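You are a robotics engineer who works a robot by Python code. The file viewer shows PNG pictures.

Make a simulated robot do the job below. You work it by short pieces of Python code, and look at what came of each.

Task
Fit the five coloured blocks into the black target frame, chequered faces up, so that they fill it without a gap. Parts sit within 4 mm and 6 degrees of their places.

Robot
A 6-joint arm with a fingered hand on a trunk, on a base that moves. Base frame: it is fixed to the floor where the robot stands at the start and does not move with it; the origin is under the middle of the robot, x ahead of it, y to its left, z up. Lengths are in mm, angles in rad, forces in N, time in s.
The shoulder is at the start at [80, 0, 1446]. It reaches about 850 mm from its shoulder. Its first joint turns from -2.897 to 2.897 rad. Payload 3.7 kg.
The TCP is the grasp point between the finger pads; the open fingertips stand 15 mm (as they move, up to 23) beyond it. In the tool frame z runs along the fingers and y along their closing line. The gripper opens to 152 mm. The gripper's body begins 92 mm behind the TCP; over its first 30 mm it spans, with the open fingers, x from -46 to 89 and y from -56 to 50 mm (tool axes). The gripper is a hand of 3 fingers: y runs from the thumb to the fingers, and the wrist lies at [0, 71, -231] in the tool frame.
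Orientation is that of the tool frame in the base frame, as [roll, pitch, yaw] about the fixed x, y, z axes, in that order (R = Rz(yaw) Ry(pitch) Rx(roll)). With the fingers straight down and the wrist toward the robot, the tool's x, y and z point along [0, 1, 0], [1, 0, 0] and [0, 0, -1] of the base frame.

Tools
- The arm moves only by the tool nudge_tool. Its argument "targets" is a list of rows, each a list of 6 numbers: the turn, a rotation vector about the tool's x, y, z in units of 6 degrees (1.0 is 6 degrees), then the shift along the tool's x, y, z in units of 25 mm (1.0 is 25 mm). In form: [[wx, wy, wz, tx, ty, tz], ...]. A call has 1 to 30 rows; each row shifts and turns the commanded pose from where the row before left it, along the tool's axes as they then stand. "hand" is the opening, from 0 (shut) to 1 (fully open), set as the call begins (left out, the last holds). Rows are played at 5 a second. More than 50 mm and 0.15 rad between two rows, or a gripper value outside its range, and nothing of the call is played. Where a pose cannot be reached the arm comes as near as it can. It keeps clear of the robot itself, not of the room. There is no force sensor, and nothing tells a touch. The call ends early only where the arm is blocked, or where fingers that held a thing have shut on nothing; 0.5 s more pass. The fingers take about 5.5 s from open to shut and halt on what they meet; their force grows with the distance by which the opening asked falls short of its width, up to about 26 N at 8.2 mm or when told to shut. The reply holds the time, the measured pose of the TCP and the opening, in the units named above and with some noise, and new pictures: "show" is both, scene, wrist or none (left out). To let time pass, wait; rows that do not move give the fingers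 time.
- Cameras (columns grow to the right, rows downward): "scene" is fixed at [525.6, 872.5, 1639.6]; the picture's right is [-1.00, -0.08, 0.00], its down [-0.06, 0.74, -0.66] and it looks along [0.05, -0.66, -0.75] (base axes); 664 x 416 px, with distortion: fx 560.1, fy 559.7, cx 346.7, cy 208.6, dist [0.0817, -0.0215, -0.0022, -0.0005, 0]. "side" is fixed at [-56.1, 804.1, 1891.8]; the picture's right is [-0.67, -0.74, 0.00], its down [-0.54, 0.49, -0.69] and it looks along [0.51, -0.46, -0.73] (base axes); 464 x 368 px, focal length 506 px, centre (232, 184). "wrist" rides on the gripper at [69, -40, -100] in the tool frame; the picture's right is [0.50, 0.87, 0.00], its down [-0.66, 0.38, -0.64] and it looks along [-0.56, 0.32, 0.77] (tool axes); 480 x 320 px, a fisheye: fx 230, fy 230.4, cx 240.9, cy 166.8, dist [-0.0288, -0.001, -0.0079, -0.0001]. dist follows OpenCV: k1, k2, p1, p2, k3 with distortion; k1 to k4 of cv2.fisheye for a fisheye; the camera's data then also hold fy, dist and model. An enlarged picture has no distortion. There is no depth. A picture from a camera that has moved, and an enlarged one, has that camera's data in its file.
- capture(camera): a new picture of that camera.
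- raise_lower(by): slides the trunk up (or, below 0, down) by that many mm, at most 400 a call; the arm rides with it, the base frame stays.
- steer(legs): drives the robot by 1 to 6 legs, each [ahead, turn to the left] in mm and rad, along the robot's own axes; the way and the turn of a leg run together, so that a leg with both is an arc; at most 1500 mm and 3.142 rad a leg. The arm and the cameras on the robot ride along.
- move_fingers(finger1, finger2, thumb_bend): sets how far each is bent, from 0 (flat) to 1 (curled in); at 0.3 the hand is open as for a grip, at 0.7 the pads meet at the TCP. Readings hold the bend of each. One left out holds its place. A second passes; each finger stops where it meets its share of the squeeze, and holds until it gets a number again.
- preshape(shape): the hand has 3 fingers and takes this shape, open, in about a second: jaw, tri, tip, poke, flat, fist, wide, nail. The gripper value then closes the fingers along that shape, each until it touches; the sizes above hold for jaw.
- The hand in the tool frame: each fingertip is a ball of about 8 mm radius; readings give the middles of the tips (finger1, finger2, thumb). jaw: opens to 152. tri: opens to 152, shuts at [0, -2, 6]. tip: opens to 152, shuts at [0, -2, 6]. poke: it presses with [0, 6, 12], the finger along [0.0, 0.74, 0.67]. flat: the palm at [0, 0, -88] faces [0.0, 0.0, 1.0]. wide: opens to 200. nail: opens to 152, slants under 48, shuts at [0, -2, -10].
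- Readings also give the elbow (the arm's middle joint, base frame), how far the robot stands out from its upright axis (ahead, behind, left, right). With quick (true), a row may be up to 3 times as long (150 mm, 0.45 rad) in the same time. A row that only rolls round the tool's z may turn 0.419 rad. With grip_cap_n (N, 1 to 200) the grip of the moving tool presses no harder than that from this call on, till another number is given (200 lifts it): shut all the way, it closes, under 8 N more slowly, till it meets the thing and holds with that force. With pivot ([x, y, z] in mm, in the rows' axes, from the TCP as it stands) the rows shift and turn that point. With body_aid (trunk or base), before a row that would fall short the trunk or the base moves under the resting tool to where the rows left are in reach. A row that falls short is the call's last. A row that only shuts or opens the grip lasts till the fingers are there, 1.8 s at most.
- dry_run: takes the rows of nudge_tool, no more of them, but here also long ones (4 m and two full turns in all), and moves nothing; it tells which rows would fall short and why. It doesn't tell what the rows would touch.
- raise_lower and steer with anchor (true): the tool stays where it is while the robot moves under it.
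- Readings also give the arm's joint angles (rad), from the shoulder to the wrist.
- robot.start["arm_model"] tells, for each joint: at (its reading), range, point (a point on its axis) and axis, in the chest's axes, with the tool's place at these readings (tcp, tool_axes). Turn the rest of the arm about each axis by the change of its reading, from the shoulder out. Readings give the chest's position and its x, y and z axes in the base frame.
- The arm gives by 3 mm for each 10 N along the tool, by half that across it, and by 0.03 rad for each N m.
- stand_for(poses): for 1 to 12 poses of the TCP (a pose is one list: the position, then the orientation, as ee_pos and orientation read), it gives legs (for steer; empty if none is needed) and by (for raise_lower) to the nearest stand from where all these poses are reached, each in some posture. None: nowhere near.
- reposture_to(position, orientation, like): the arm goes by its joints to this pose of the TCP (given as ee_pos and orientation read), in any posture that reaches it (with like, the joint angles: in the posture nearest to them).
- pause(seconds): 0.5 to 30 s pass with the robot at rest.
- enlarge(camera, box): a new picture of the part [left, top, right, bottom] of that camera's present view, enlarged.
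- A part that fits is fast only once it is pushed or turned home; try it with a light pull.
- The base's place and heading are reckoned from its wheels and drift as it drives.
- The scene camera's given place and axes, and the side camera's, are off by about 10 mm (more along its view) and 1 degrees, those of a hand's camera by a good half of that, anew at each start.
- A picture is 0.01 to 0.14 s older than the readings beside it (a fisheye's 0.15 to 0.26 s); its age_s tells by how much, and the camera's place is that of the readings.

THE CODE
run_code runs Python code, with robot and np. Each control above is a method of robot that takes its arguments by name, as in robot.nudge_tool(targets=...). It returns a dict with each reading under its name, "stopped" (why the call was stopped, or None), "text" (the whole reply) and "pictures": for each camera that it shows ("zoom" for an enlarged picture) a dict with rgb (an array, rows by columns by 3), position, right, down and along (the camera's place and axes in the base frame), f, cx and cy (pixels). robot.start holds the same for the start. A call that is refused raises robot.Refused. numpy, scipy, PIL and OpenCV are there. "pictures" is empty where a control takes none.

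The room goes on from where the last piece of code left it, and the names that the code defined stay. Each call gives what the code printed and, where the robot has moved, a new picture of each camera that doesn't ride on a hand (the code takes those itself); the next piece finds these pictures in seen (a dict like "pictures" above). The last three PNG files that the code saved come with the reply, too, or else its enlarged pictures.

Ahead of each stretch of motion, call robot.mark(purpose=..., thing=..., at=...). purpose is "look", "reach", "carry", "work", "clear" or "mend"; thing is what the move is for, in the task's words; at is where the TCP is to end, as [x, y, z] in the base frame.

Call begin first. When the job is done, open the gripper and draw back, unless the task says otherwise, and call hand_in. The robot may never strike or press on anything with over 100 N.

Request:
begin()

```text
The code runs in /workdir/runs/start0.
time_s: 0.0
ee_pos: [535.3, -45.2, 923.0]
orientation: [3.14, 0.0, 1.571]
grip_width: 151.8
shape: jaw
bend: [0.3, 0.3, 0.3]
fingertips: [[73.4, 42.5, 5.7], [-72.9, 41.4, 6.3], [-0.2, -83.9, 5.7]]
joint angles: [0.087, 0.874, 0.0, 0.44, -0.063, -2.011, -0.094]
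elbow: [362.2, -25.0, 1251.0]
trunk travel left (down, up): [-806.0, 34.0]
robot x, y, heading: [-2.2, -0.8, -0.002]
stands out: [660.0, 268.0, 304.0, 304.0]
chest position: [-0.7, -0.6, 1445.9]
chest axes: [[1.0, 0.0, 0.0], [0.0, 1.0, 0.0], [0.0, 0.0, 1.0]]
at 0 s; pictures: scene, side
```

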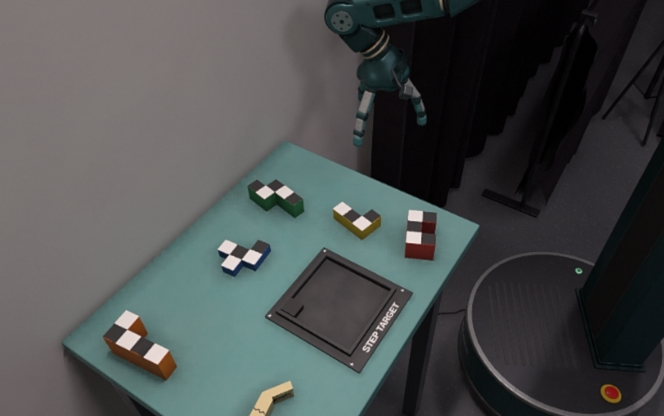

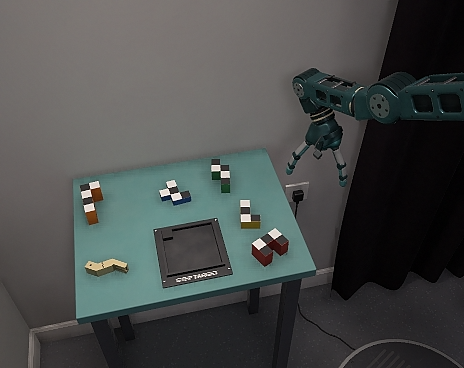

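```python
print(robot.start.keys())
for k,v in robot.start.items():
    if k not in('pictures',): print(k, v)
for k,p in robot.start['pictures'].items():
    print(k,{a:(b if a!='rgb' else b.shape) for a,b in p.items()})
r=robot.enlarge(camera='scene',box=[250,235,420,380])
print({a:(b if a!='rgb' else b.shape) for a,b in r['pictures']['zoom'].items()})
r=robot.enlarge(camera='side',box=[140,205,245,295])
print({a:(b if a!='rgb' else b.shape) for a,b in r['pictures']['zoom'].items()})
```

```text
dict_keys(['stopped', 'text', 'time_s', 'ee_pos', 'orientation', 'grip_width', 'shape', 'bend', 'fingertips', 'joint angles', 'elbow', 'trunk travel left (down, up)', 'robot x, y, heading', 'stands out', 'chest position', 'chest axes', 'pictures', 'arm_model'])
stopped None
text time_s: 0.0
ee_pos: [535.3, -45.2, 923.0]
orientation: [3.14, 0.0, 1.571]
grip_width: 151.8
shape: jaw
bend: [0.3, 0.3, 0.3]
fingertips: [[73.4, 42.5, 5.7], [-72.9, 41.4, 6.3], [-0.2, -83.9, 5.7]]
joint angles: [0.087, 0.874, 0.0, 0.44, -0.063, -2.011, -0.094]
elbow: [362.2, -25.0, 1251.0]
trunk travel left (down, up): [-806.0, 34.0]
robot x, y, heading: [-2.2, -0.8, -0.002]
stands out: [660.0, 268.0, 304.0, 304.0]
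chest position: [-0.7, -0.6, 1445.9]
chest axes: [[1.0, 0.0, 0.0], [0.0, 1.0, 0.0], [0.0, 0.0, 1.0]]
time_s 0.0
ee_pos [535.3, -45.2, 923.0]
orientation [3.14, 0.0, 1.571]
grip_width 151.8
shape jaw
bend [0.3, 0.3, 0.3]
fingertips [[73.4, 42.5, 5.7], [-72.9, 41.4, 6.3], [-0.2, -83.9, 5.7]]
joint angles [0.087, 0.874, 0.0, 0.44, -0.063, -2.011, -0.094]
elbow [362.2, -25.0, 1251.0]
trunk travel left (down, up) [-806.0, 34.0]
robot x, y, heading [-2.2, -0.8, -0.002]
stands out [660.0, 268.0, 304.0, 304.0]
chest position [-0.7, -0.6, 1445.9]
chest axes [[1.0, 0.0, 0.0], [0.0, 1.0, 0.0], [0.0, 0.0, 1.0]]
arm_model {'at': [0.08744, 0.87406, 0.0, 0.44035, -0.06213, -2.0101, -0.09355], 'range': [[-2.86234, 2.86234], [-1.15192, 2.16421], [0.0, 0.0], [0.03491, 2.56563], [-2.86234, 2.86234], [-2.00713, 0.95993], [-3.00197, 3.00197]], 'point': [[79.9, 0.0, 98.3], [79.9, 0.0, 0.1], [158.2, -6.8, -65.6], [363.1, -24.8, -192.0], [435.0, -31.1, -247.2], [606.5, -46.2, -292.3], [561.5, -46.2, -345.9]], 'axis': [[0.0, 0.0, -1.0], [-0.0874, -0.9962, 0.0], [0.0, 0.0, 0.0], [-0.0874, -0.9962, 0.0], [0.9636, -0.0845, -0.2535], [-0.0715, -0.9956, 0.0601], [-0.6428, -0.0001, -0.7661]], 'slides': [False, False, False, False, False, False, False], 'tcp': [535.8, -46.2, -522.9], 'tool_axes': [[0.0, 1.0, -0.0001], [1.0, 0.0, 0.0], [0.0, -0.0001, -1.0]]}
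scene {'position': array([ 525.6,  872.5, 1639.6]), 'right': array([-0.997 , -0.0772,  0.    ]), 'down': array([-0.0577,  0.7447, -0.6649]), 'along': array([ 0.0513, -0.663 , -0.7469]), 'f': 560.1, 'cx': 346.7, 'cy': 208.6, 'fy': 559.7, 'dist': array([ 0.0817, -0.0215, -0.0022, -0.0005,  0.    ]), 'model': 'radial', 'age_s': 0.046, 'rgb': (416, 664, 3)}
wrist {'position': array([ 495.9,   22.5, 1022.4]), 'right': array([ 0.866 ,  0.5   , -0.0009]), 'down': array([ 0.3833, -0.6628,  0.6432]), 'along': array([ 0.321 , -0.5574, -0.7657]), 'f': 230.0, 'cx': 240.9, 'cy': 166.8, 'fy': 230.4, 'dist': array([-0.0288, -0.001 , -0.0079, -0.0001]), 'model': 'fisheye', 'age_s': 0.237, 'rgb': (320, 480, 3)}
side {'position': array([ -56.1,  804.1, 1891.8]), 'right': array([-0.6706, -0.7418,  0.    ]), 'down': array([-0.5381,  0.4864, -0.6884]), 'along': array([ 0.5107, -0.4616, -0.7254]), 'f': 505.5, 'cx': 232.0, 'cy': 184.0, 'age_s': 0.037, 'rgb': (368, 464, 3)}
{'position': array([ 525.6,  872.5, 1639.6]), 'right': array([-0.997 , -0.0772,  0.    ]), 'down': array([-0.0577,  0.7447, -0.6649]), 'along': array([ 0.0513, -0.663 , -0.7469]), 'f': 1612.3, 'cx': 365.3, 'cy': -76.2, 'age_s': 0.046, 'rgb': (415, 664, 3)}
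{'position': array([ -56.1,  804.1, 1891.8]), 'right': array([-0.6706, -0.7418,  0.    ]), 'down': array([-0.5381,  0.4864, -0.6884]), 'along': array([ 0.5107, -0.4616, -0.7254]), 'f': 2067.1, 'cx': 393.5, 'cy': -85.9, 'age_s': 0.037, 'rgb': (368, 464, 3)}
at 0 s; pictures: 002_zoom.png, 003_zoom.png
```

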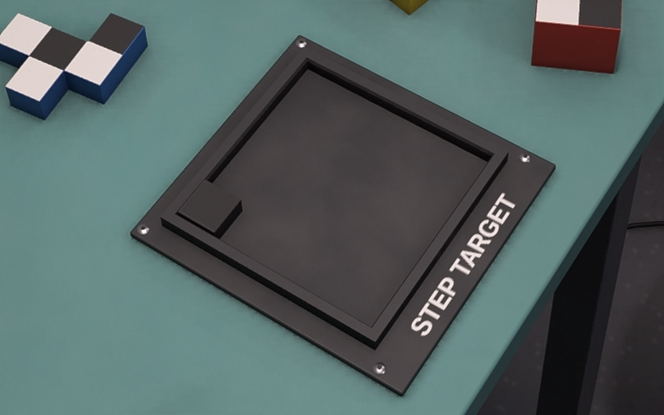

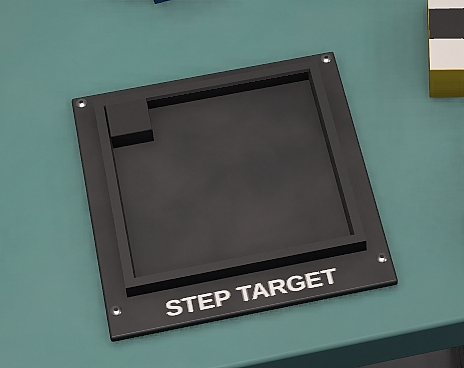

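```python
import cv2, pickle
from PIL import Image
Z={}
def zoom(name,cam,box):
    r=robot.enlarge(camera=cam,box=box); Z[name]=r['pictures']['zoom']; return Z[name]
def zc(name,cam,c,k=6):
    W,H=(664,416) if cam=='scene' else ((464,368) if cam=='side' else (480,320))
    w,h=W/k,H/k
    l=min(max(c[0]-w/2,0),W-w); t=min(max(c[1]-h/2,0),H-h)
    return zoom(name,cam,[int(round(l)),int(round(t)),int(round(l+w)),int(round(t+h))])
sc={'green':(276,198),'yellow':(357,219),'red':(421,234),'blue':(244,257),'orange':(140,345)}
sd={'green':(220,176),'yellow':(249,214),'red':(270,247),'blue':(175,193),'orange':(91,203)}
for n in sc:
    zc('sc_'+n,'scene',sc[n],6 if n!='orange' else 5.5); zc('sd_'+n,'side',sd[n],6)
def save(fn,arr): Image.fromarray(np.asarray(arr).astype(np.uint8)).save(fn)
def pair(n):
    a=Z['sc_'+n]['rgb'];b=Z['sd_'+n]['rgb']
    o=np.zeros((420,664+470,3),np.uint8); o[:a.shape[0],:a.shape[1]]=a; o[:b.shape[0],666:666+b.shape[1]]=b; return o
save('a.png',np.vstack([pair('green'),pair('yellow')]))
save('b.png',np.vstack([pair('red'),pair('blue')]))
save('c.png',pair('orange'))
for k,z in Z.items(): print(k,z['f'],z['cx'],z['cy'],z['rgb'].shape)
```

```text
sc_green 3322.2 749.5 270.3 (415, 664, 3)
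sd_green 3000.6 303.2 231.5 (368, 464, 3)
sc_yellow 3318.4 271.0 145.8 (415, 664, 3)
sd_yellow 3000.6 131.1 5.9 (368, 464, 3)
sc_red 3318.4 -107.0 56.9 (415, 664, 3)
sd_red 3000.6 6.5 -189.9 (368, 464, 3)
sc_blue 3322.2 937.7 -79.4 (415, 664, 3)
sd_blue 3000.6 570.3 130.6 (368, 464, 3)
sc_orange 3068.4 1446.0 -531.2 (415, 664, 3)
sd_orange 3000.6 1068.9 71.2 (368, 464, 3)
at 0 s; pictures: a.png, b.png, c.png
```

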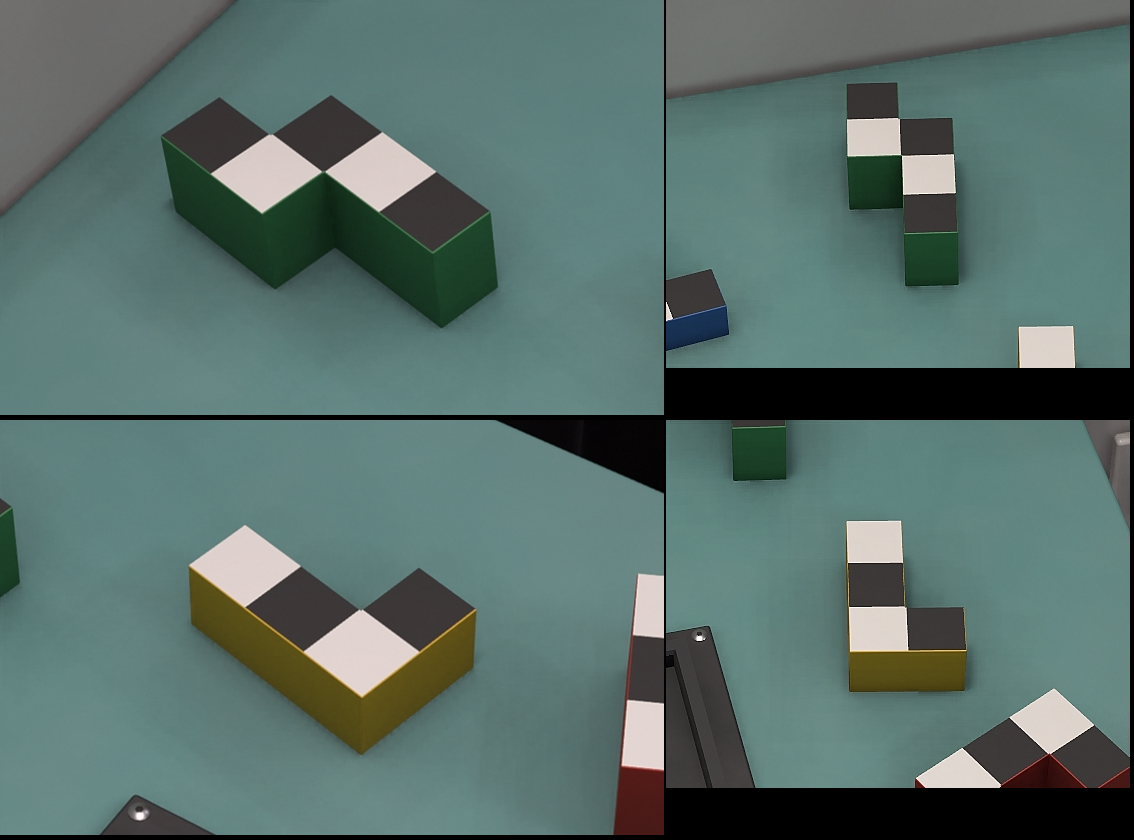

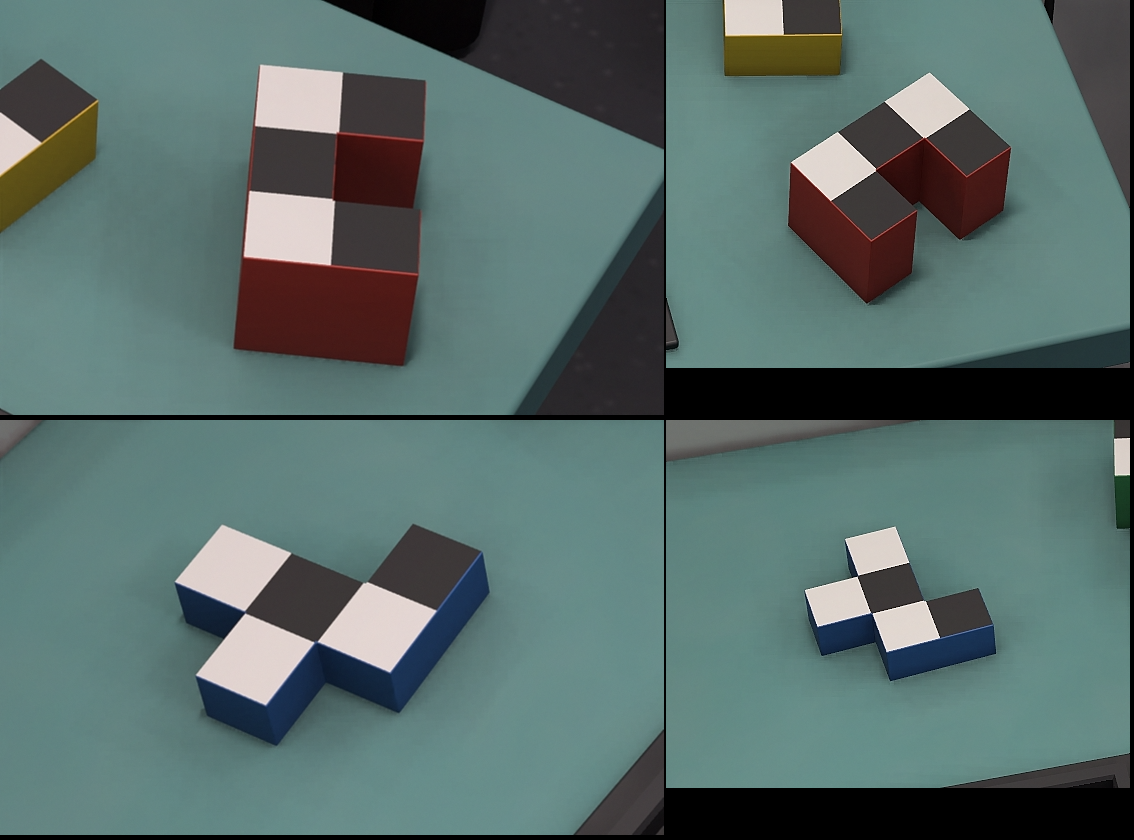

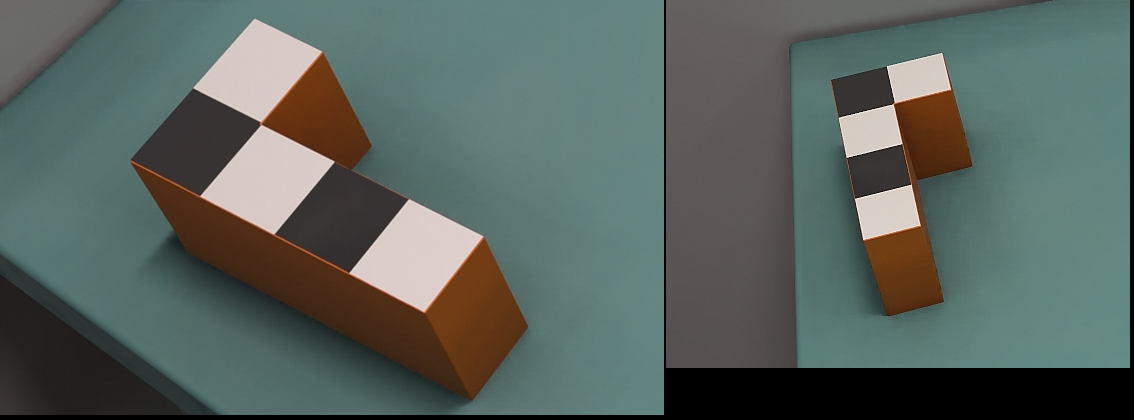

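```python
w0=robot.capture(camera='wrist')['pictures']['wrist']
save('a.png',cv2.resize(w0['rgb'],None,fx=2,fy=2,interpolation=cv2.INTER_CUBIC))
zoom('sc_hand','scene',[280,20,500,160]); zoom('sd_hand','side',[255,90,385,195])
save('b.png',pair('hand'))
```

```text
at 0 s; pictures: a.png, b.png
```

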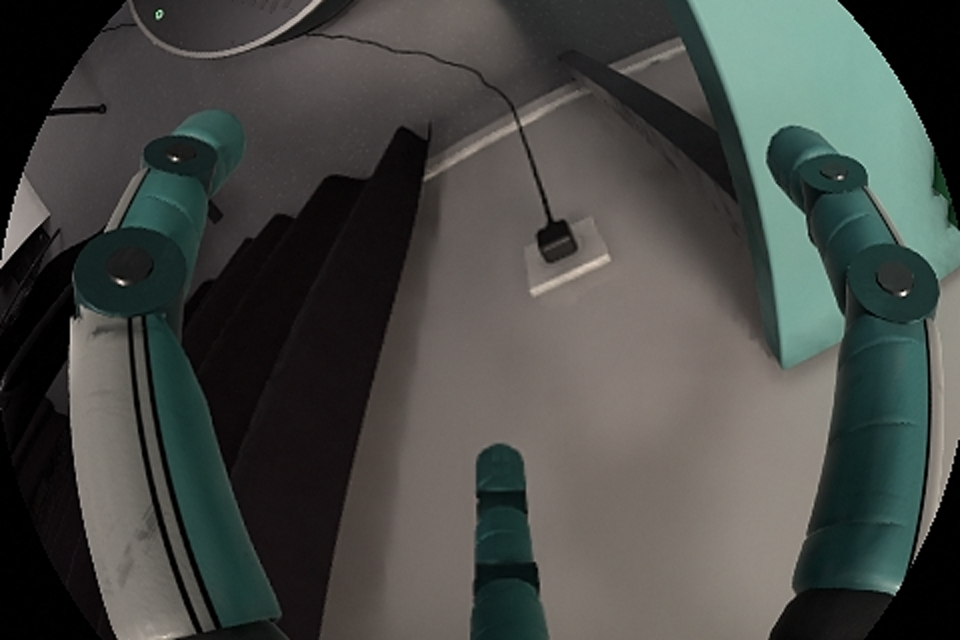

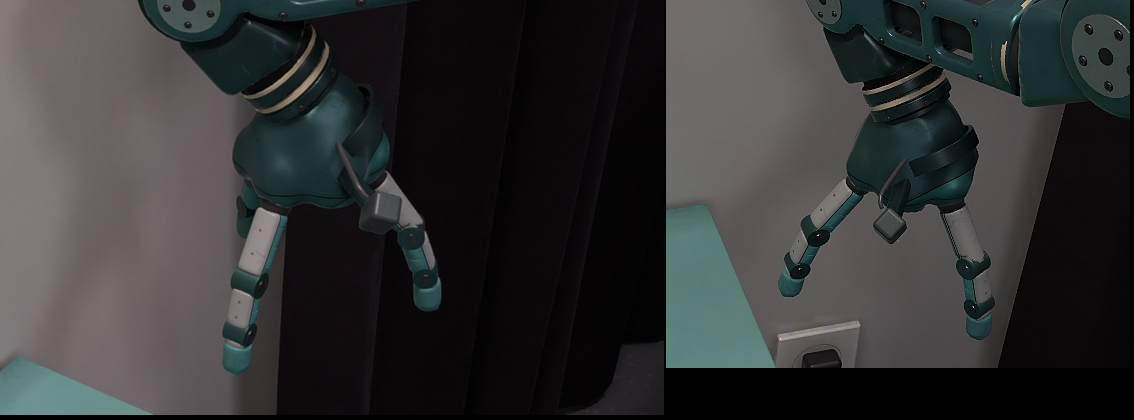

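```python
from scipy.spatial.transform import Rotation as Rot
from scipy.optimize import least_squares
cells={'green':[(0,3),(0,2),(1,2),(1,1),(1,0)],
'yellow':[(0,2),(0,1),(0,0),(1,0)],
'red':[(0,0),(0,1),(1,1),(2,1),(2,0)],
'blue':[(1,2),(1,1),(0,1),(1,0),(2,0)],
'orange':[(0,0),(0,1),(0,2),(0,3),(1,3)]}
white={'green':[(0,2),(1,1)],'yellow':[(0,2),(0,0)],'red':[(0,1),(2,1)],'blue':[(1,2),(0,1),(1,0)],'orange':[(0,0),(0,2),(1,3)]}
# (u,v,top?) : pixel
obs={
'sc_green':{(0,4,1):(163,136),(1,4,1):(219,98),(0,3,1):(211,173),(1,3,1):(271,135),(2,3,1):(331,96),(0,2,1):(262,211),(1,2,1):(324,172),(2,2,1):(382,133),(1,1,1):(379,211),(2,1,1):(436,172),(1,0,1):(433,251),(2,0,1):(489,211),(0,4,0):(176,212),(0,2,0):(275,288),(1,0,0):(442,327),(2,0,0):(497,287)},
'sd_green':{(0,4,1):(847,84),(1,4,1):(897,83),(0,3,1):(847.5,120),(1,3,1):(899,119),(2,3,1):(952,118),(0,2,1):(848,156),(1,2,1):(901,155),(2,2,1):(953,155),(1,1,1):(903,194),(2,1,1):(955,193),(1,0,1):(904,232),(2,0,1):(957,231),(1,0,0):(905,285),(2,0,0):(958,284),(0,2,0):(849,208)},
'sc_yellow':{(0,3,1):(190,566),(1,3,1):(245,526),(0,2,1):(246,607),(1,2,1):(301,566),(0,1,1):(305,652),(1,1,1):(361,610),(0,0,1):(362,696),(1,0,1):(420,652),(2,0,1):(475,609),(2,1,1):(419,569),(0,3,0):(192,624),(0,0,0):(361,753),(2,0,0):(473,667)},
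'sd_yellow':{(0,3,1):(846,521),(1,3,1):(901,521),(0,1,1):(849,607),(1,1,1):(906,607),(0,0,1):(850,650),(2,0,1):(965,650),(2,1,1):(963,608),(0,0,0):(850,691),(2,0,0):(964,690)},
'sc_red':{(2,2,1):(255,127),(3,2,1):(260,66),(3,1,1):(343,72),(3,0,1):(426,80),(2,0,1):(423,139),(2,1,1):(338,132),(1,1,1):(334,199),(1,2,1):(250,192),(1,0,1):(421,208),(0,0,1):(418,273),(0,1,1):(331,265),(0,2,1):(244,258),(0,2,0):(235,348),(0,0,0):(405,364)},
'sd_red':{(3,2,1):(930,73),(3,0,1):(1010,147),(2,0,1):(968,176),(2,1,1):(925,138),(1,1,1):(876,169),(1,0,1):(916,210),(0,0,1):(871,240),(0,2,1):(791,163),(0,2,0):(789,225),(0,0,0):(868,302),(1,0,0):(912,272),(2,0,0):(961,238),(3,0,0):(1003,209)},
'sc_blue':{(1,3,1):(176,581),(2,3,1):(222,525),(2,2,1):(291,553),(1,2,1):(245,611),(0,2,1):(197,676),(0,1,1):(267,705),(1,1,1):(316,642),(1,0,1):(390,672),(2,0,1):(436,611),(3,0,1):(482,552),(3,1,1):(413,524),(2,1,1):(366,583),(0,1,0):(276,744),(1,0,0):(399,712),(3,0,0):(489,592),(0,2,0):(207,715)},
'sd_blue':{(1,3,1):(846,539),(2,3,1):(895,527),(1,2,1):(858,576),(0,2,1):(805,590),(0,1,1):(817,626),(1,1,1):(872,613),(1,0,1):(886,651),(3,0,1):(993,624),(3,1,1):(978,589),(2,1,1):(925,601),(0,1,0):(822,655),(1,0,0):(891,680),(3,0,0):(996,653)},
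'sc_orange':{(0,4,1):(131,161),(1,4,1):(194,89),(2,4,1):(255,19),(2,3,1):(322,53),(1,3,1):(261,124),(0,3,1):(201,196),(0,2,1):(275,234),(1,2,1):(335,162),(0,1,1):(350,272),(1,1,1):(409,199),(0,0,1):(426,312),(1,0,1):(484,237),(0,0,0):(472,401),(1,0,0):(528,327),(2,3,0):(372,146),(0,4,0):(186,251)},
'sd_orange':{(0,4,1):(832,79),(2,4,1):(942,53),(2,3,1):(951,90),(1,3,1):(894,104),(0,0,1):(864,239),(1,0,1):(920,225),(0,0,0):(888,316),(1,0,0):(943,302),(2,3,0):(972,166)}}
for k,o in obs.items():
    n=k[3:]
    for a in o:
        x,y=o[a]
        if k[:2]=='sd': x-=666
        if n in('yellow','blue'): y-=420
        o[a]=(x,y)
def camR(p):
    R=np.array([p['right'],p['down'],p['along']],float); U,_,V=np.linalg.svd(R); return U@V
def proj(p,X,corr=None):
    X=np.atleast_2d(X); R=camR(p); c=np.array(p['position'],float)
    Xc=(X-c)@R.T
    if corr is not None:
        Xc=Rot.from_rotvec(corr[:3]).apply(Xc-corr[3:6])
    x=Xc[:,0]/Xc[:,2]; y=Xc[:,1]/Xc[:,2]
    m=p.get('model')
    if m=='fisheye':
        r=np.hypot(Xc[:,0],Xc[:,1]); th=np.arctan2(r,Xc[:,2]); k=p['dist']
        td=th*(1+k[0]*th**2+k[1]*th**4+k[2]*th**6+k[3]*th**8)
        x=Xc[:,0]/r*td; y=Xc[:,1]/r*td
    elif m=='radial':
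        k=p['dist']; r2=x*x+y*y; s=1+k[0]*r2+k[1]*r2**2+k[4]*r2**3
        x,y=x*s+2*k[2]*x*y+k[3]*(r2+2*x*x), y*s+k[2]*(r2+2*y*y)+2*k[3]*x*y
    return np.c_[p['f']*x+p['cx'],p.get('fy',p['f'])*y+p['cy']]
names=list(cells)
def unpack(x):
    return {'sc':x[0:6],'sd':x[6:12]},x[12],x[13],{n:x[14+4*i:18+4*i] for i,n in enumerate(names)}
def R2(a): return np.array([[np.cos(a),-np.sin(a)],[np.sin(a),np.cos(a)]])
def res(x):
    C,zt,s,B=unpack(x); r=[]
    for k,o in obs.items():
        b=B[k[3:]]; A=np.array(list(o.keys()),float)
        X=np.c_[(A[:,:2]*s)@R2(b[2]).T+b[:2], zt+A[:,2]*b[3]]
        r.append((proj(Z[k],X,C[k[:2]])-np.array(list(o.values()))).ravel())
    for c in C.values(): r.append(c[:3]/0.012); r.append(c[3:]/8)
    return np.concatenate(r)
x0=np.r_[np.zeros(12),750,30,np.tile([600,200,-2.3,40],5)]
sol=least_squares(res,x0,x_scale='jac'); np.set_printoptions(precision=3,suppress=True,linewidth=150)
C,zt,s,B=unpack(sol.x); print(C,zt,s,np.sqrt(np.mean(sol.fun**2)))
for n in B: print(n,B[n],np.degrees(B[n][2]))
def pose(r): return np.array(r['ee_pos'],float),Rot.from_euler('xyz',r['orientation']).as_matrix()
p,R=pose(robot.start); T=np.array(robot.start['fingertips'])@R.T+p
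print(T); print(proj(Z['sc_hand'],T,C['sc']),proj(Z['sd_hand'],T,C['sd'])+[666,0]); print(proj(w0,T)*2)
```

```text
{'sc': array([-0.016, -0.003, -0.009, -2.014,  0.193, -7.767]), 'sd': array([-0.006,  0.003, -0.001,  5.114,  2.114,  5.814])} 851.2949492424168 25.262649149435006 1.1750934640630868
green [693.594 201.091  -2.265  35.353] -129.76944759968768
yellow [547.158 227.269  -2.294  27.218] -131.41944639163415
red [419.378 264.915  -1.632  43.314] -93.49567872024157
blue [738.312 332.488  -1.965  19.172] -112.56540426530667
orange [824.189 515.267  -1.963  51.433] -112.4470075751498
[[ 577.794   28.209  917.368]
 [ 576.725 -118.092  916.766]
 [ 451.409  -45.417  917.166]]
[[219.207 356.482]
 [233.303 224.619]
 [409.233 294.507]] [[782.048 275.87 ]
 [906.792 192.988]
 [969.079 316.623]]
[[753.594 186.358]
 [481.312 469.081]
 [215.204 187.05 ]]
at 0 s; pictures: none, as the robot has not moved
```

```python
zc('sc_tips','scene',(390,125)); zc('sd_tips','side',(316,170))
save('a.png',pair('tips'))
zc('sc_f1','scene',(305,310)); zc('sc_f2','scene',(335,272)); zc('sc_f3','scene',(375,295)); zc('sc_f4','scene',(345,345))
save('b.png',np.vstack([np.hstack([Z['sc_f1']['rgb'],Z['sc_f2']['rgb']]),np.hstack([Z['sc_f3']['rgb'],Z['sc_f4']['rgb']])]).astype(float).__pow__(0.7)*5.25)
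zc('sd_f1','side',(180,240)); zc('sd_f2','side',(205,240)); zc('sd_f3','side',(185,265)); zc('sd_f4','side',(205,262))
save('c.png',np.vstack([np.hstack([Z['sd_f1']['rgb'],Z['sd_f2']['rgb']]),np.hstack([Z['sd_f3']['rgb'],Z['sd_f4']['rgb']])]).astype(float).__pow__(0.7)*5.25)
```

```text
at 0 s; pictures: a.png, b.png, c.png
```

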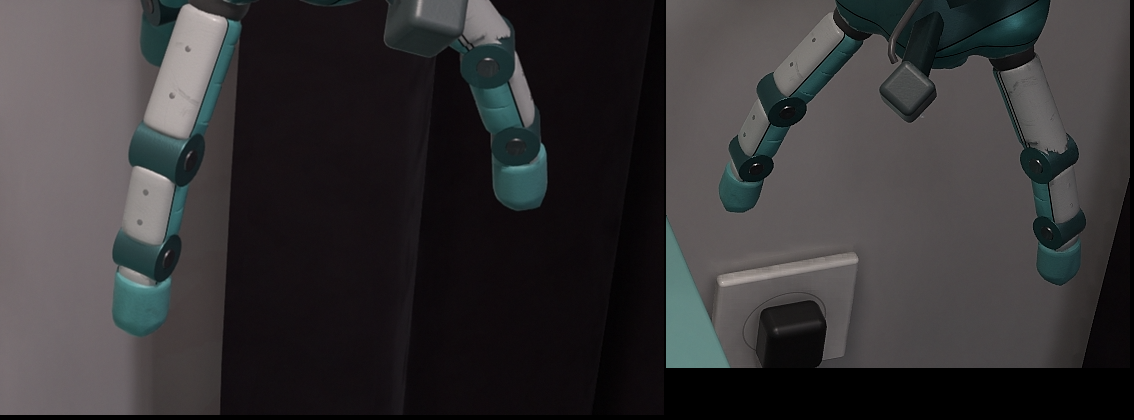

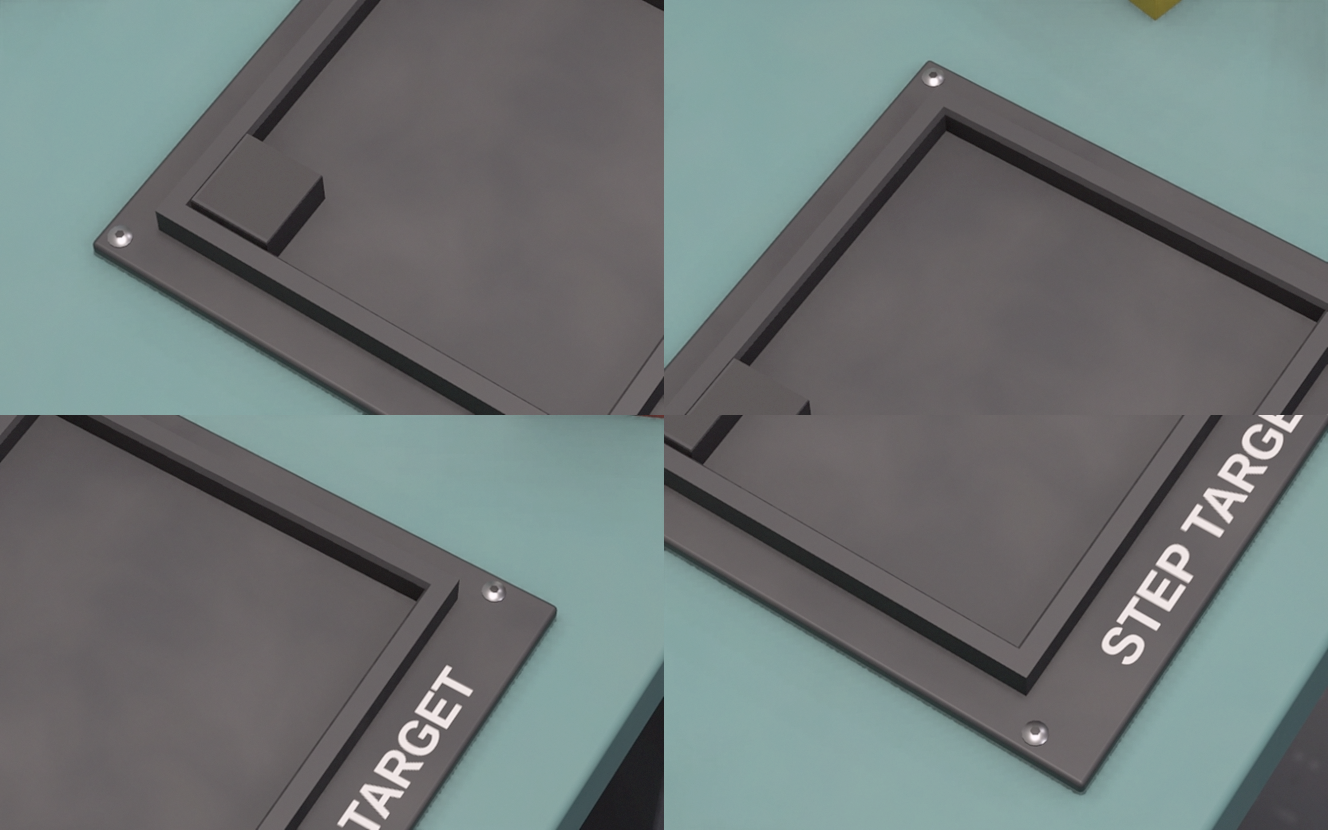

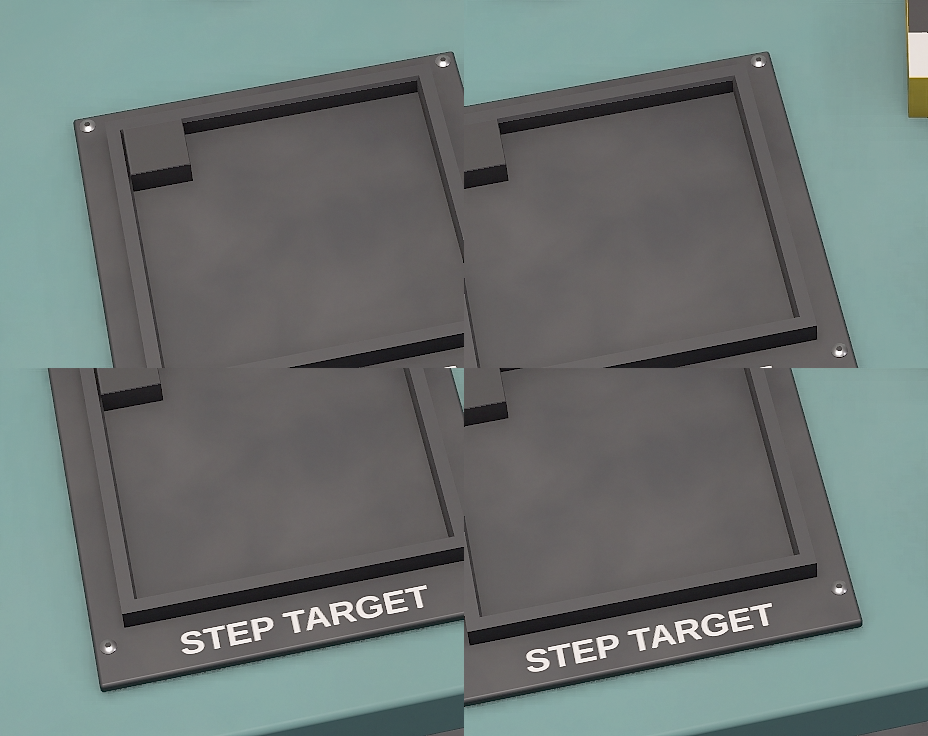

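```python
from scipy.ndimage import map_coordinates, gaussian_filter
fobs=[('sc_f1',(-1,1,'i',1),(186,205)),('sc_f1',(-1,1,'o',1),(156,211)),('sc_f1',(-1,1,'o',0),(160,229)),
('sc_f2',(1,1,'i',1),(945-664,114)),('sc_f2',(1,1,'i',0),(946-664,131)),
('sc_f3',(1,-1,'i',1),(431,586-415)),('sc_f3',(1,-1,'o',1),(459,580-415)),('sc_f3',(1,-1,'o',0),(458,597-415)),
('sc_f4',(-1,-1,'i',1),(1019-664,648-415)),('sc_f4',(-1,-1,'o',1),(1027-664,677-415)),('sc_f4',(-1,-1,'o',0),(1027-664,695-415)),
('sd_f1',(1,1,'i',1),(418,80)),('sd_f1',(1,1,'i',0),(417,92)),('sd_f2',(1,-1,'o',1),(817-464,325)),('sd_f2',(1,-1,'o',0),(817-464,338)),('sd_f2',(1,-1,'i',1),(800-464,317)),
('sd_f3',(-1,-1,'o',1),(123,614-368)),('sd_f3',(-1,-1,'o',0),(125,627-368)),('sd_f3',(-1,-1,'i',1),(134,599-368))]
tipobs=[('sc_tips',T[0],(140,311)),('sc_tips',T[2],(520,187)),('sd_tips',T[0],(739-666,194)),('sd_tips',T[2],(1059-666,265))]
def res2(x):
    C,zt,s,B=unpack(x); r=[res(x)]
    fx,fy,fa,a,w,hp,hw=x[34:41]
    for k,(su,sv,io,top),px in fobs:
        d=a+(w if io=='o' else 0)
        X=np.r_[R2(fa)@[su*d,sv*d]+[fx,fy],zt+hp+top*hw]
        r.append(proj(Z[k],X,C[k[:2]])[0]-px)
    for k,X,px in tipobs: r.append((proj(Z[k],X,C[k[:2]])[0]-px)/3)
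    return np.concatenate(r)
sol2=least_squares(res2,np.r_[sol.x,580,380,-2,64,8,3,8],x_scale='jac')
C,zt,s,B=unpack(sol2.x); print(C,zt,s,np.sqrt(np.mean(sol2.fun**2)),sol2.fun[-8:]*3)
for n in B: print(n,B[n],np.degrees(B[n][2]))
print(sol2.x[34:],np.degrees(sol2.x[36]))
# puzzle
def rotc(c,k):
    for _ in range(k): c=(-c[1]-1,c[0])
    return c
sols=[]
def solve(free,rem,acc):
    if not rem: sols.append(dict(acc)); return
    t=min(free)
    for n in rem:
        for k in range(4):
            cs=[rotc(c,k) for c in cells[n]]; m=min(cs); o=(t[0]-m[0],t[1]-m[1])
            pl={(c[0]+o[0],c[1]+o[1]) for c in cs}
            if pl<=free: solve(free-pl,[q for q in rem if q!=n],acc+[(n,(k,o))])
solve({(i,j) for i in range(5) for j in range(5)}-{(0,4)},names,[])
for so in sols:
    g=[['#']*5 for _ in range(5)]
    for n,(k,o) in so.items():
        for c in cells[n]:
            q=rotc(c,k); g[q[1]+o[1]][q[0]+o[0]]=n[0].upper() if c in white[n] else n[0]
    print(so); print('\n'.join(' '.join(r) for r in g[::-1]))
```

```text
{'sc': array([-0.02 ,  0.005, -0.006, -4.141,  1.625, -6.891]), 'sd': array([-0.01 ,  0.005,  0.005,  1.33 ,  0.129, 10.116])} 852.5535240735429 25.318009698880708 1.182809007501362 [ 0.706 -1.207 -1.101  0.505  0.85   0.414 -1.377  0.544]
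green [704.313 199.542  -2.26   35.387] -129.48959158573453
yellow [557.476 225.155  -2.289  27.113] -131.12307594924783
red [429.308 262.283  -1.626  43.02 ] -93.1465454667439
blue [747.928 331.523  -1.958  19.121] -112.19254906932548
orange [832.286 515.139  -1.956  51.089] -112.05055427697458
[590.773 363.809  -2.066  65.603   6.194   3.96    8.935] -118.37198572046441
{'blue': (3, (0, 3)), 'red': (0, (0, 2)), 'yellow': (1, (4, 0)), 'orange': (3, (1, 5)), 'green': (0, (3, 0))}
# O o O o
R r R g O
r B r G g
B b B y G
b Y y Y g
at 0 s; pictures: none, as the robot has not moved
```

```python
def outline(cs):
    cs=set(cs); E={}
    for (i,j) in cs:
        if (i,j-1) not in cs: E[(i,j)]=(i+1,j)
        if (i+1,j) not in cs: E[(i+1,j)]=(i+1,j+1)
        if (i,j+1) not in cs: E[(i+1,j+1)]=(i,j+1)
        if (i-1,j) not in cs: E[(i,j+1)]=(i,j)
    p=min(E); L=[p]
    while E[L[-1]]!=p: L.append(E[L[-1]])
    L=np.array(L,float); V=[];N=[]
    for k in range(len(L)):
        d0=L[k]-L[k-1]; d1=L[(k+1)%len(L)]-L[k]
        if not np.allclose(d0,d1):
            V.append(L[k]); N.append(np.array([-d0[1],d0[0]])+np.array([-d1[1],d1[0]]))
    return np.array(V),np.array(N)   # ccw vertices, inward offsets
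OUT={n:outline(cells[n]) for n in names}
def block_edges(n,s,e,h):
    V,N=OUT[n]; P=V*s+N*e; E=[];K=[]
    for k in range(len(P)):
        a,b=P[k],P[(k+1)%len(P)]
        E.append([[*a,h],[*b,h]]);K.append('top')
        E.append([[*a,0],[*b,0]]);K.append('bot')
        E.append([[*a,0],[*a,h]]);K.append('ver')
    cs=set(cells[n])
    for (i,j) in cells[n]:
        if (i+1,j) in cs: E.append([[(i+1)*s,j*s+e,h],[(i+1)*s,(j+1)*s-e,h]]);K.append('chk')
        if (i,j+1) in cs: E.append([[i*s+e,(j+1)*s,h],[(i+1)*s-e,(j+1)*s,h]]);K.append('chk')
    return np.array(E,float),K
def block_boxes(n,s,e,h):
    cs=set(cells[n]); Bx=[]
    for (i,j) in cs:
        if (i+1,j) in cs: Bx.append([[i*s+e,j*s+e,0],[(i+2)*s-e,(j+1)*s-e,h]])
        if (i,j+1) in cs: Bx.append([[i*s+e,j*s+e,0],[(i+1)*s-e,(j+2)*s-e,h]])
    return np.array(Bx,float)
def occluded(P,c,boxes,shr=0.15):
    d=c-P; occ=np.zeros(len(P),bool)
    for lo,hi in boxes:
        with np.errstate(divide='ignore',invalid='ignore'):
            t0=(lo+shr-P)/d; t1=(hi-shr-P)/d
        tn=np.minimum(t0,t1).max(1); tf=np.maximum(t0,t1).min(1)
        occ|=(tn<tf)&(tf>0)&(tn<1)
    return occ
def campos(p,corr): return np.array(p['position'],float)+camR(p).T@corr[3:6]
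def find_edges(img,px,nr,rng):
    ts=np.arange(-rng-1,rng+1.01,0.25)
    Q=px[:,None,:]+ts[None,:,None]*nr[:,None,:]
    tg=np.c_[-nr[:,1],nr[:,0]]
    V=0
    for o in(-1.5,0,1.5):
        Qo=Q+o*tg[:,None,:]
        V=V+np.stack([map_coordinates(img[...,c],[Qo[...,1],Qo[...,0]],order=1,mode='nearest') for c in range(3)],-1)/3
    G=np.linalg.norm(V[:,4:]-V[:,:-4],axis=-1); tt=ts[2:-2]
    k=(G*np.exp(-0.5*(tt/(rng*1.0))**2)).argmax(1); off=np.zeros(len(px)); st=G[np.arange(len(px)),k]
    for i in range(len(px)):
        lo=max(k[i]-6,0);hi=min(k[i]+7,len(tt)); w=np.clip(G[i,lo:hi]-0.5*G[i,lo:hi].max(),0,None)
        off[i]=(w*tt[lo:hi]).sum()/max(w.sum(),1e-9)
    H,W=img.shape[:2]
    ok=(px[:,0]>rng+2)&(px[:,0]<W-rng-3)&(px[:,1]>rng+2)&(px[:,1]<H-rng-3)&(np.abs(off)<rng)
    return off,st,ok
def sample(E,step=3,mar=2.5):
    I=[];Tt=[]
    for k,(a,b) in enumerate(E):
        L=np.linalg.norm(b-a)
        if L<2*mar+0.5: continue
        for t in np.linspace(mar/L,1-mar/L,max(2,int(L/step))): I.append(k);Tt.append(t)
    return np.array(I),np.array(Tt)
def ptsof(E,I,t): return E[I,0]*(1-t[:,None])+E[I,1]*t[:,None]
def prep(p):
    if 'g' not in p: p['g']=gaussian_filter(p['rgb'].astype(float),(0.6,0.6,0))
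    return p['g']
def measure(p,corr,E,boxes,R,t,rng,thr=5,occf=None):
    I,tt=sample(E); P=ptsof(E,I,tt); cw=campos(p,corr); c=R.T@(cw-t)
    v=~occluded(P,c,boxes)
    if occf is not None: v&=~occf(P@R.T+t,cw)
    I,tt,P=I[v],tt[v],P[v]
    d=E[I,1]-E[I,0]; d/=np.linalg.norm(d,axis=1)[:,None]
    px=proj(p,P@R.T+t,corr); tg=proj(p,(P+d*0.5)@R.T+t,corr)-px; tg/=np.linalg.norm(tg,axis=1)[:,None]
    nr=np.c_[-tg[:,1],tg[:,0]]
    off,st,ok=find_edges(prep(p),px,nr,rng); ok&=st>thr
    return dict(I=I[ok],t=tt[ok],q=(px+off[:,None]*nr)[ok],n=nr[ok],st=st[ok])
def Rz(a): return Rot.from_euler('z',a).as_matrix()
def frame_edges(a,w,hw,cb,cg,ch):
    E=[];K=[]
    sq=[(-1,-1),(1,-1),(1,1),(-1,1)]
    for k in range(4):
        p,q=np.array(sq[k]),np.array(sq[(k+1)%4])
        for d,nm in((a,'i'),(a+w,'o')):
            for z in(0,hw): E.append([[*(p*d),z],[*(q*d),z]]);K.append(nm+str(k)+('t' if z else 'b'))
    cc=[(-cg,cb),(-cb,cb),(-cb,cg),(-cg,cg)]
    for k in range(4):
        for z in(0,ch): E.append([[*cc[k],z],[*cc[(k+1)%4],z]]);K.append('c'+str(k)+('t' if z else 'b'))
    bx=[[[-a-w,-a-w,0],[a+w,-a,hw]],[[-a-w,a,0],[a+w,a+w,hw]],[[-a-w,-a-w,0],[-a,a+w,hw]],[[a,-a-w,0],[a+w,a+w,hw]],[[-cg,cb,0],[-cb,cg,ch]]]
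    return np.array(E,float),K,np.array(bx,float)
good={'sc':['o0t','o0b','o3t','o3b','i1t','i1b','i2t','i2b','c0t','c0b'],'sd':['o0t','o0b','i2t','i2b','c0t','c0b','i1t','i1b']}
x=np.r_[sol2.x,0.4,39.5,64,11]  # e, cb, cg, ch
def gather(x,rng):
    C,zt,s,B=unpack(x); M=[]
    for n in names:
        b=B[n]; E,K=block_edges(n,s,x[41],b[3])
        for cam in('sc','sd'):
            m=measure(Z[cam+'_'+n],C[cam],E,block_boxes(n,s,x[41],b[3]),Rz(b[2]),np.r_[b[:2],zt],rng); m.update(key=cam+'_'+n,obj=n,K=np.array(K)[m['I']]); M.append(m)
    E,K,bx=frame_edges(x[37],x[38],x[40],*x[42:45])
    for cam in('sc','sd'):
        for i in range(1,5):
            key=f'{cam}_f{i}'; m=measure(Z[key],C[cam],E,bx,Rz(x[36]),np.r_[x[34:36],zt+x[39]],min(rng,3),thr=3)
            ok=np.array([K[j] in good[cam] for j in m['I']]); m={a:b[ok] for a,b in m.items()}
            m.update(key=key,obj='frame',K=np.array(K)[m['I']]); M.append(m)
    return M
def eres(x,M,split=False):
    C,zt,s,B=unpack(x); r=[]
    for m in M:
        if m['obj']=='frame':
            E=frame_edges(x[37],x[38],x[40],*x[42:45])[0]; R=Rz(x[36]); t=np.r_[x[34:36],zt+x[39]]
        else:
            b=B[m['obj']]; E=block_edges(m['obj'],s,x[41],b[3])[0]; R=Rz(b[2]); t=np.r_[b[:2],zt]
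        r.append(((proj(Z[m['key']],ptsof(E,m['I'],m['t'])@R.T+t,C[m['key'][:2]])-m['q'])*m['n']).sum(1))
    if split: return r
    for c in C.values(): r.append(c[:3]/0.012*.5); r.append(c[3:]/8*.5)
    for k,X,px in tipobs: r.append((proj(Z[k],X,C[k[:2]])[0]-px)/3)
    r.append([(x[43]-64)*0.1])
    return np.concatenate(r)
for rng in(4,3,2):
    M=gather(x,rng); so=least_squares(eres,x,args=(M,),x_scale='jac',loss='soft_l1',f_scale=0.5); x=so.x
C,zt,s,B=unpack(x); print(C,zt,s,np.sqrt(np.mean(so.fun**2)),so.fun[-9:]*3)
for n in B: print(n,B[n],np.degrees(B[n][2]))
print(x[34:],np.degrees(x[36]))
for m,r in zip(M,eres(x,M,True)):
    print(m['key'],{str(k):(round(float(r[m['K']==k].mean()),2),round(float(r[m['K']==k].std()),2)) for k in sorted(set(m['K']))})
X0=x.copy(); M0=M
```

```text
{'sc': array([-0.015,  0.007, -0.008, -2.052, -4.82 , -4.651]), 'sd': array([-0.009,  0.007,  0.002,  4.787, -1.75 , 15.179])} 853.1678569618813 25.741088886650964 0.3934267107809851 [ 0.135 -0.384 -0.501 -0.644  0.249  0.918 -0.512  0.46   0.   ]
green [703.963 199.796  -2.264  35.673] -129.71949420338936
yellow [557.649 225.22   -2.292  27.747] -131.33919808816646
red [429.618 262.681  -1.633  43.627] -93.57221434718748
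blue [747.636 330.998  -1.959  19.888] -112.2287647602082
orange [832.    513.212  -1.958  51.633] -112.1691663400108
[    4454.085   -12649.461       -2.068    -9534.283    19203.849        5.03         9.705        0.552  2401111.579       64.    -1941840.482] -118.46481842965866
sc_green {'bot': (0.13, 0.1), 'chk': (0.11, 0.42), 'top': (-0.03, 0.47), 'ver': (-0.16, 0.05)}
sd_green {'bot': (-0.17, 0.41), 'chk': (0.13, 0.22), 'top': (0.05, 0.3), 'ver': (0.04, 0.37)}
sc_yellow {'bot': (-0.09, 0.09), 'chk': (-0.04, 0.38), 'top': (0.17, 0.5), 'ver': (0.02, 0.11)}
sd_yellow {'bot': (0.5, 0.88), 'chk': (-0.01, 0.23), 'top': (0.19, 0.38), 'ver': (-0.12, 0.74)}
sc_red {'bot': (0.19, 0.87), 'chk': (-0.08, 0.19), 'top': (-0.12, 0.48), 'ver': (0.15, 0.71)}
sd_red {'bot': (0.13, 0.17), 'chk': (0.0, 0.24), 'top': (-0.22, 0.25), 'ver': (0.04, 0.37)}
sc_blue {'bot': (0.05, 0.07), 'chk': (-0.16, 0.31), 'top': (0.2, 0.27), 'ver': (0.05, 0.27)}
sd_blue {'bot': (-0.13, 0.17), 'chk': (-0.02, 0.14), 'top': (0.07, 0.21), 'ver': (-0.09, 0.74)}
sc_orange {'bot': (-0.13, 0.15), 'chk': (0.26, 0.24), 'top': (0.2, 0.42), 'ver': (-0.08, 0.17)}
sd_orange {'bot': (-0.07, 0.11), 'chk': (0.2, 0.1), 'top': (0.1, 0.22), 'ver': (-0.18, 0.83)}
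sc_f1 {'o0b': (0.46, 0.0), 'o0t': (0.15, 0.03), 'o3b': (0.12, 0.05), 'o3t': (0.03, 0.11)}
sc_f2 {'i2t': (1.93, 0.0), 'o0b': (0.15, 0.03), 'o0t': (0.11, 0.03)}
sc_f3 {'o0b': (0.09, 0.1), 'o0t': (0.08, 0.14)}
sc_f4 {'o0b': (-0.03, 0.1), 'o0t': (-0.2, 0.04), 'o3b': (-0.06, 0.04), 'o3t': (-0.07, 0.06)}
sd_f1 {'i1t': (-0.44, 0.0), 'o0b': (-0.08, 0.04), 'o0t': (0.02, 0.04)}
sd_f2 {'i1t': (-0.44, 0.0), 'i2t': (0.25, 1.56), 'o0b': (-0.1, 0.06), 'o0t': (0.03, 0.07)}
sd_f3 {'o0b': (-0.01, 0.08), 'o0t': (0.02, 0.04)}
sd_f4 {'o0b': (-0.02, 0.09), 'o0t': (0.02, 0.05)}
at 0 s; pictures: none, as the robot has not moved
```

```python
def fres(y,x):
    C,zt,s,B=unpack(x); fx,fy,fa,a,w,hp,hw=y; r=[]
    for k,(su,sv,io,top),px in fobs:
        d=a+(w if io=='o' else 0)
        r.append(proj(Z[k],np.r_[R2(fa)@[su*d,sv*d]+[fx,fy],zt+hp+top*hw],C[k[:2]])[0]-px)
    return np.concatenate(r)
sf=least_squares(fres,sol2.x[34:41],args=(x,)); print(sf.x,sf.fun)
x=np.r_[X0[:34],sf.x,X0[41],39.5,64,11]
def draw(p,corr,E,boxes,R,t,col=(255,0,0),img=None,k=1):
    if img is None: img=cv2.resize(np.clip(p['rgb'].astype(float)**0.7*5.25,0,255).astype(np.uint8),None,fx=k,fy=k,interpolation=cv2.INTER_CUBIC)
    I,tt=sample(E,1.5,0.2); P=ptsof(E,I,tt); v=~occluded(P,R.T@(campos(p,corr)-t),boxes)
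    for q in proj(p,P[v]@R.T+t,corr):
        q=(q+0.5)*k-0.5
        if 0<=q[0]<img.shape[1]-1 and 0<=q[1]<img.shape[0]-1: img[int(round(q[1])),int(round(q[0]))]=col
    return img
def drawf(key,x):
    C,zt,s,B=unpack(x); E,K,bx=frame_edges(x[37],x[38],x[40],*x[42:45])
    return draw(Z[key],C[key[:2]],E,bx,Rz(x[36]),np.r_[x[34:36],zt+x[39]])
save('b.png',np.vstack([np.hstack([drawf('sc_f1',x),drawf('sc_f2',x)]),np.hstack([drawf('sc_f3',x),drawf('sc_f4',x)])]))
```

```text
[590.793 362.583  -2.067  65.342   6.214   4.992   8.98 ] [ 2.874  0.898  0.838  0.933  0.234  0.657 -0.417 -4.087 -0.297 -2.56  -2.359  0.357 -0.096  0.656 -0.84   1.813  0.319 -0.417 -0.293  1.109 -0.09
  0.07  -0.242 -2.578  1.437 -1.52  -0.598  1.269 -0.304  0.995 -1.775 -0.04  -0.318  0.915 -0.156  0.51   1.822  0.181]
at 0 s; pictures: b.png
```

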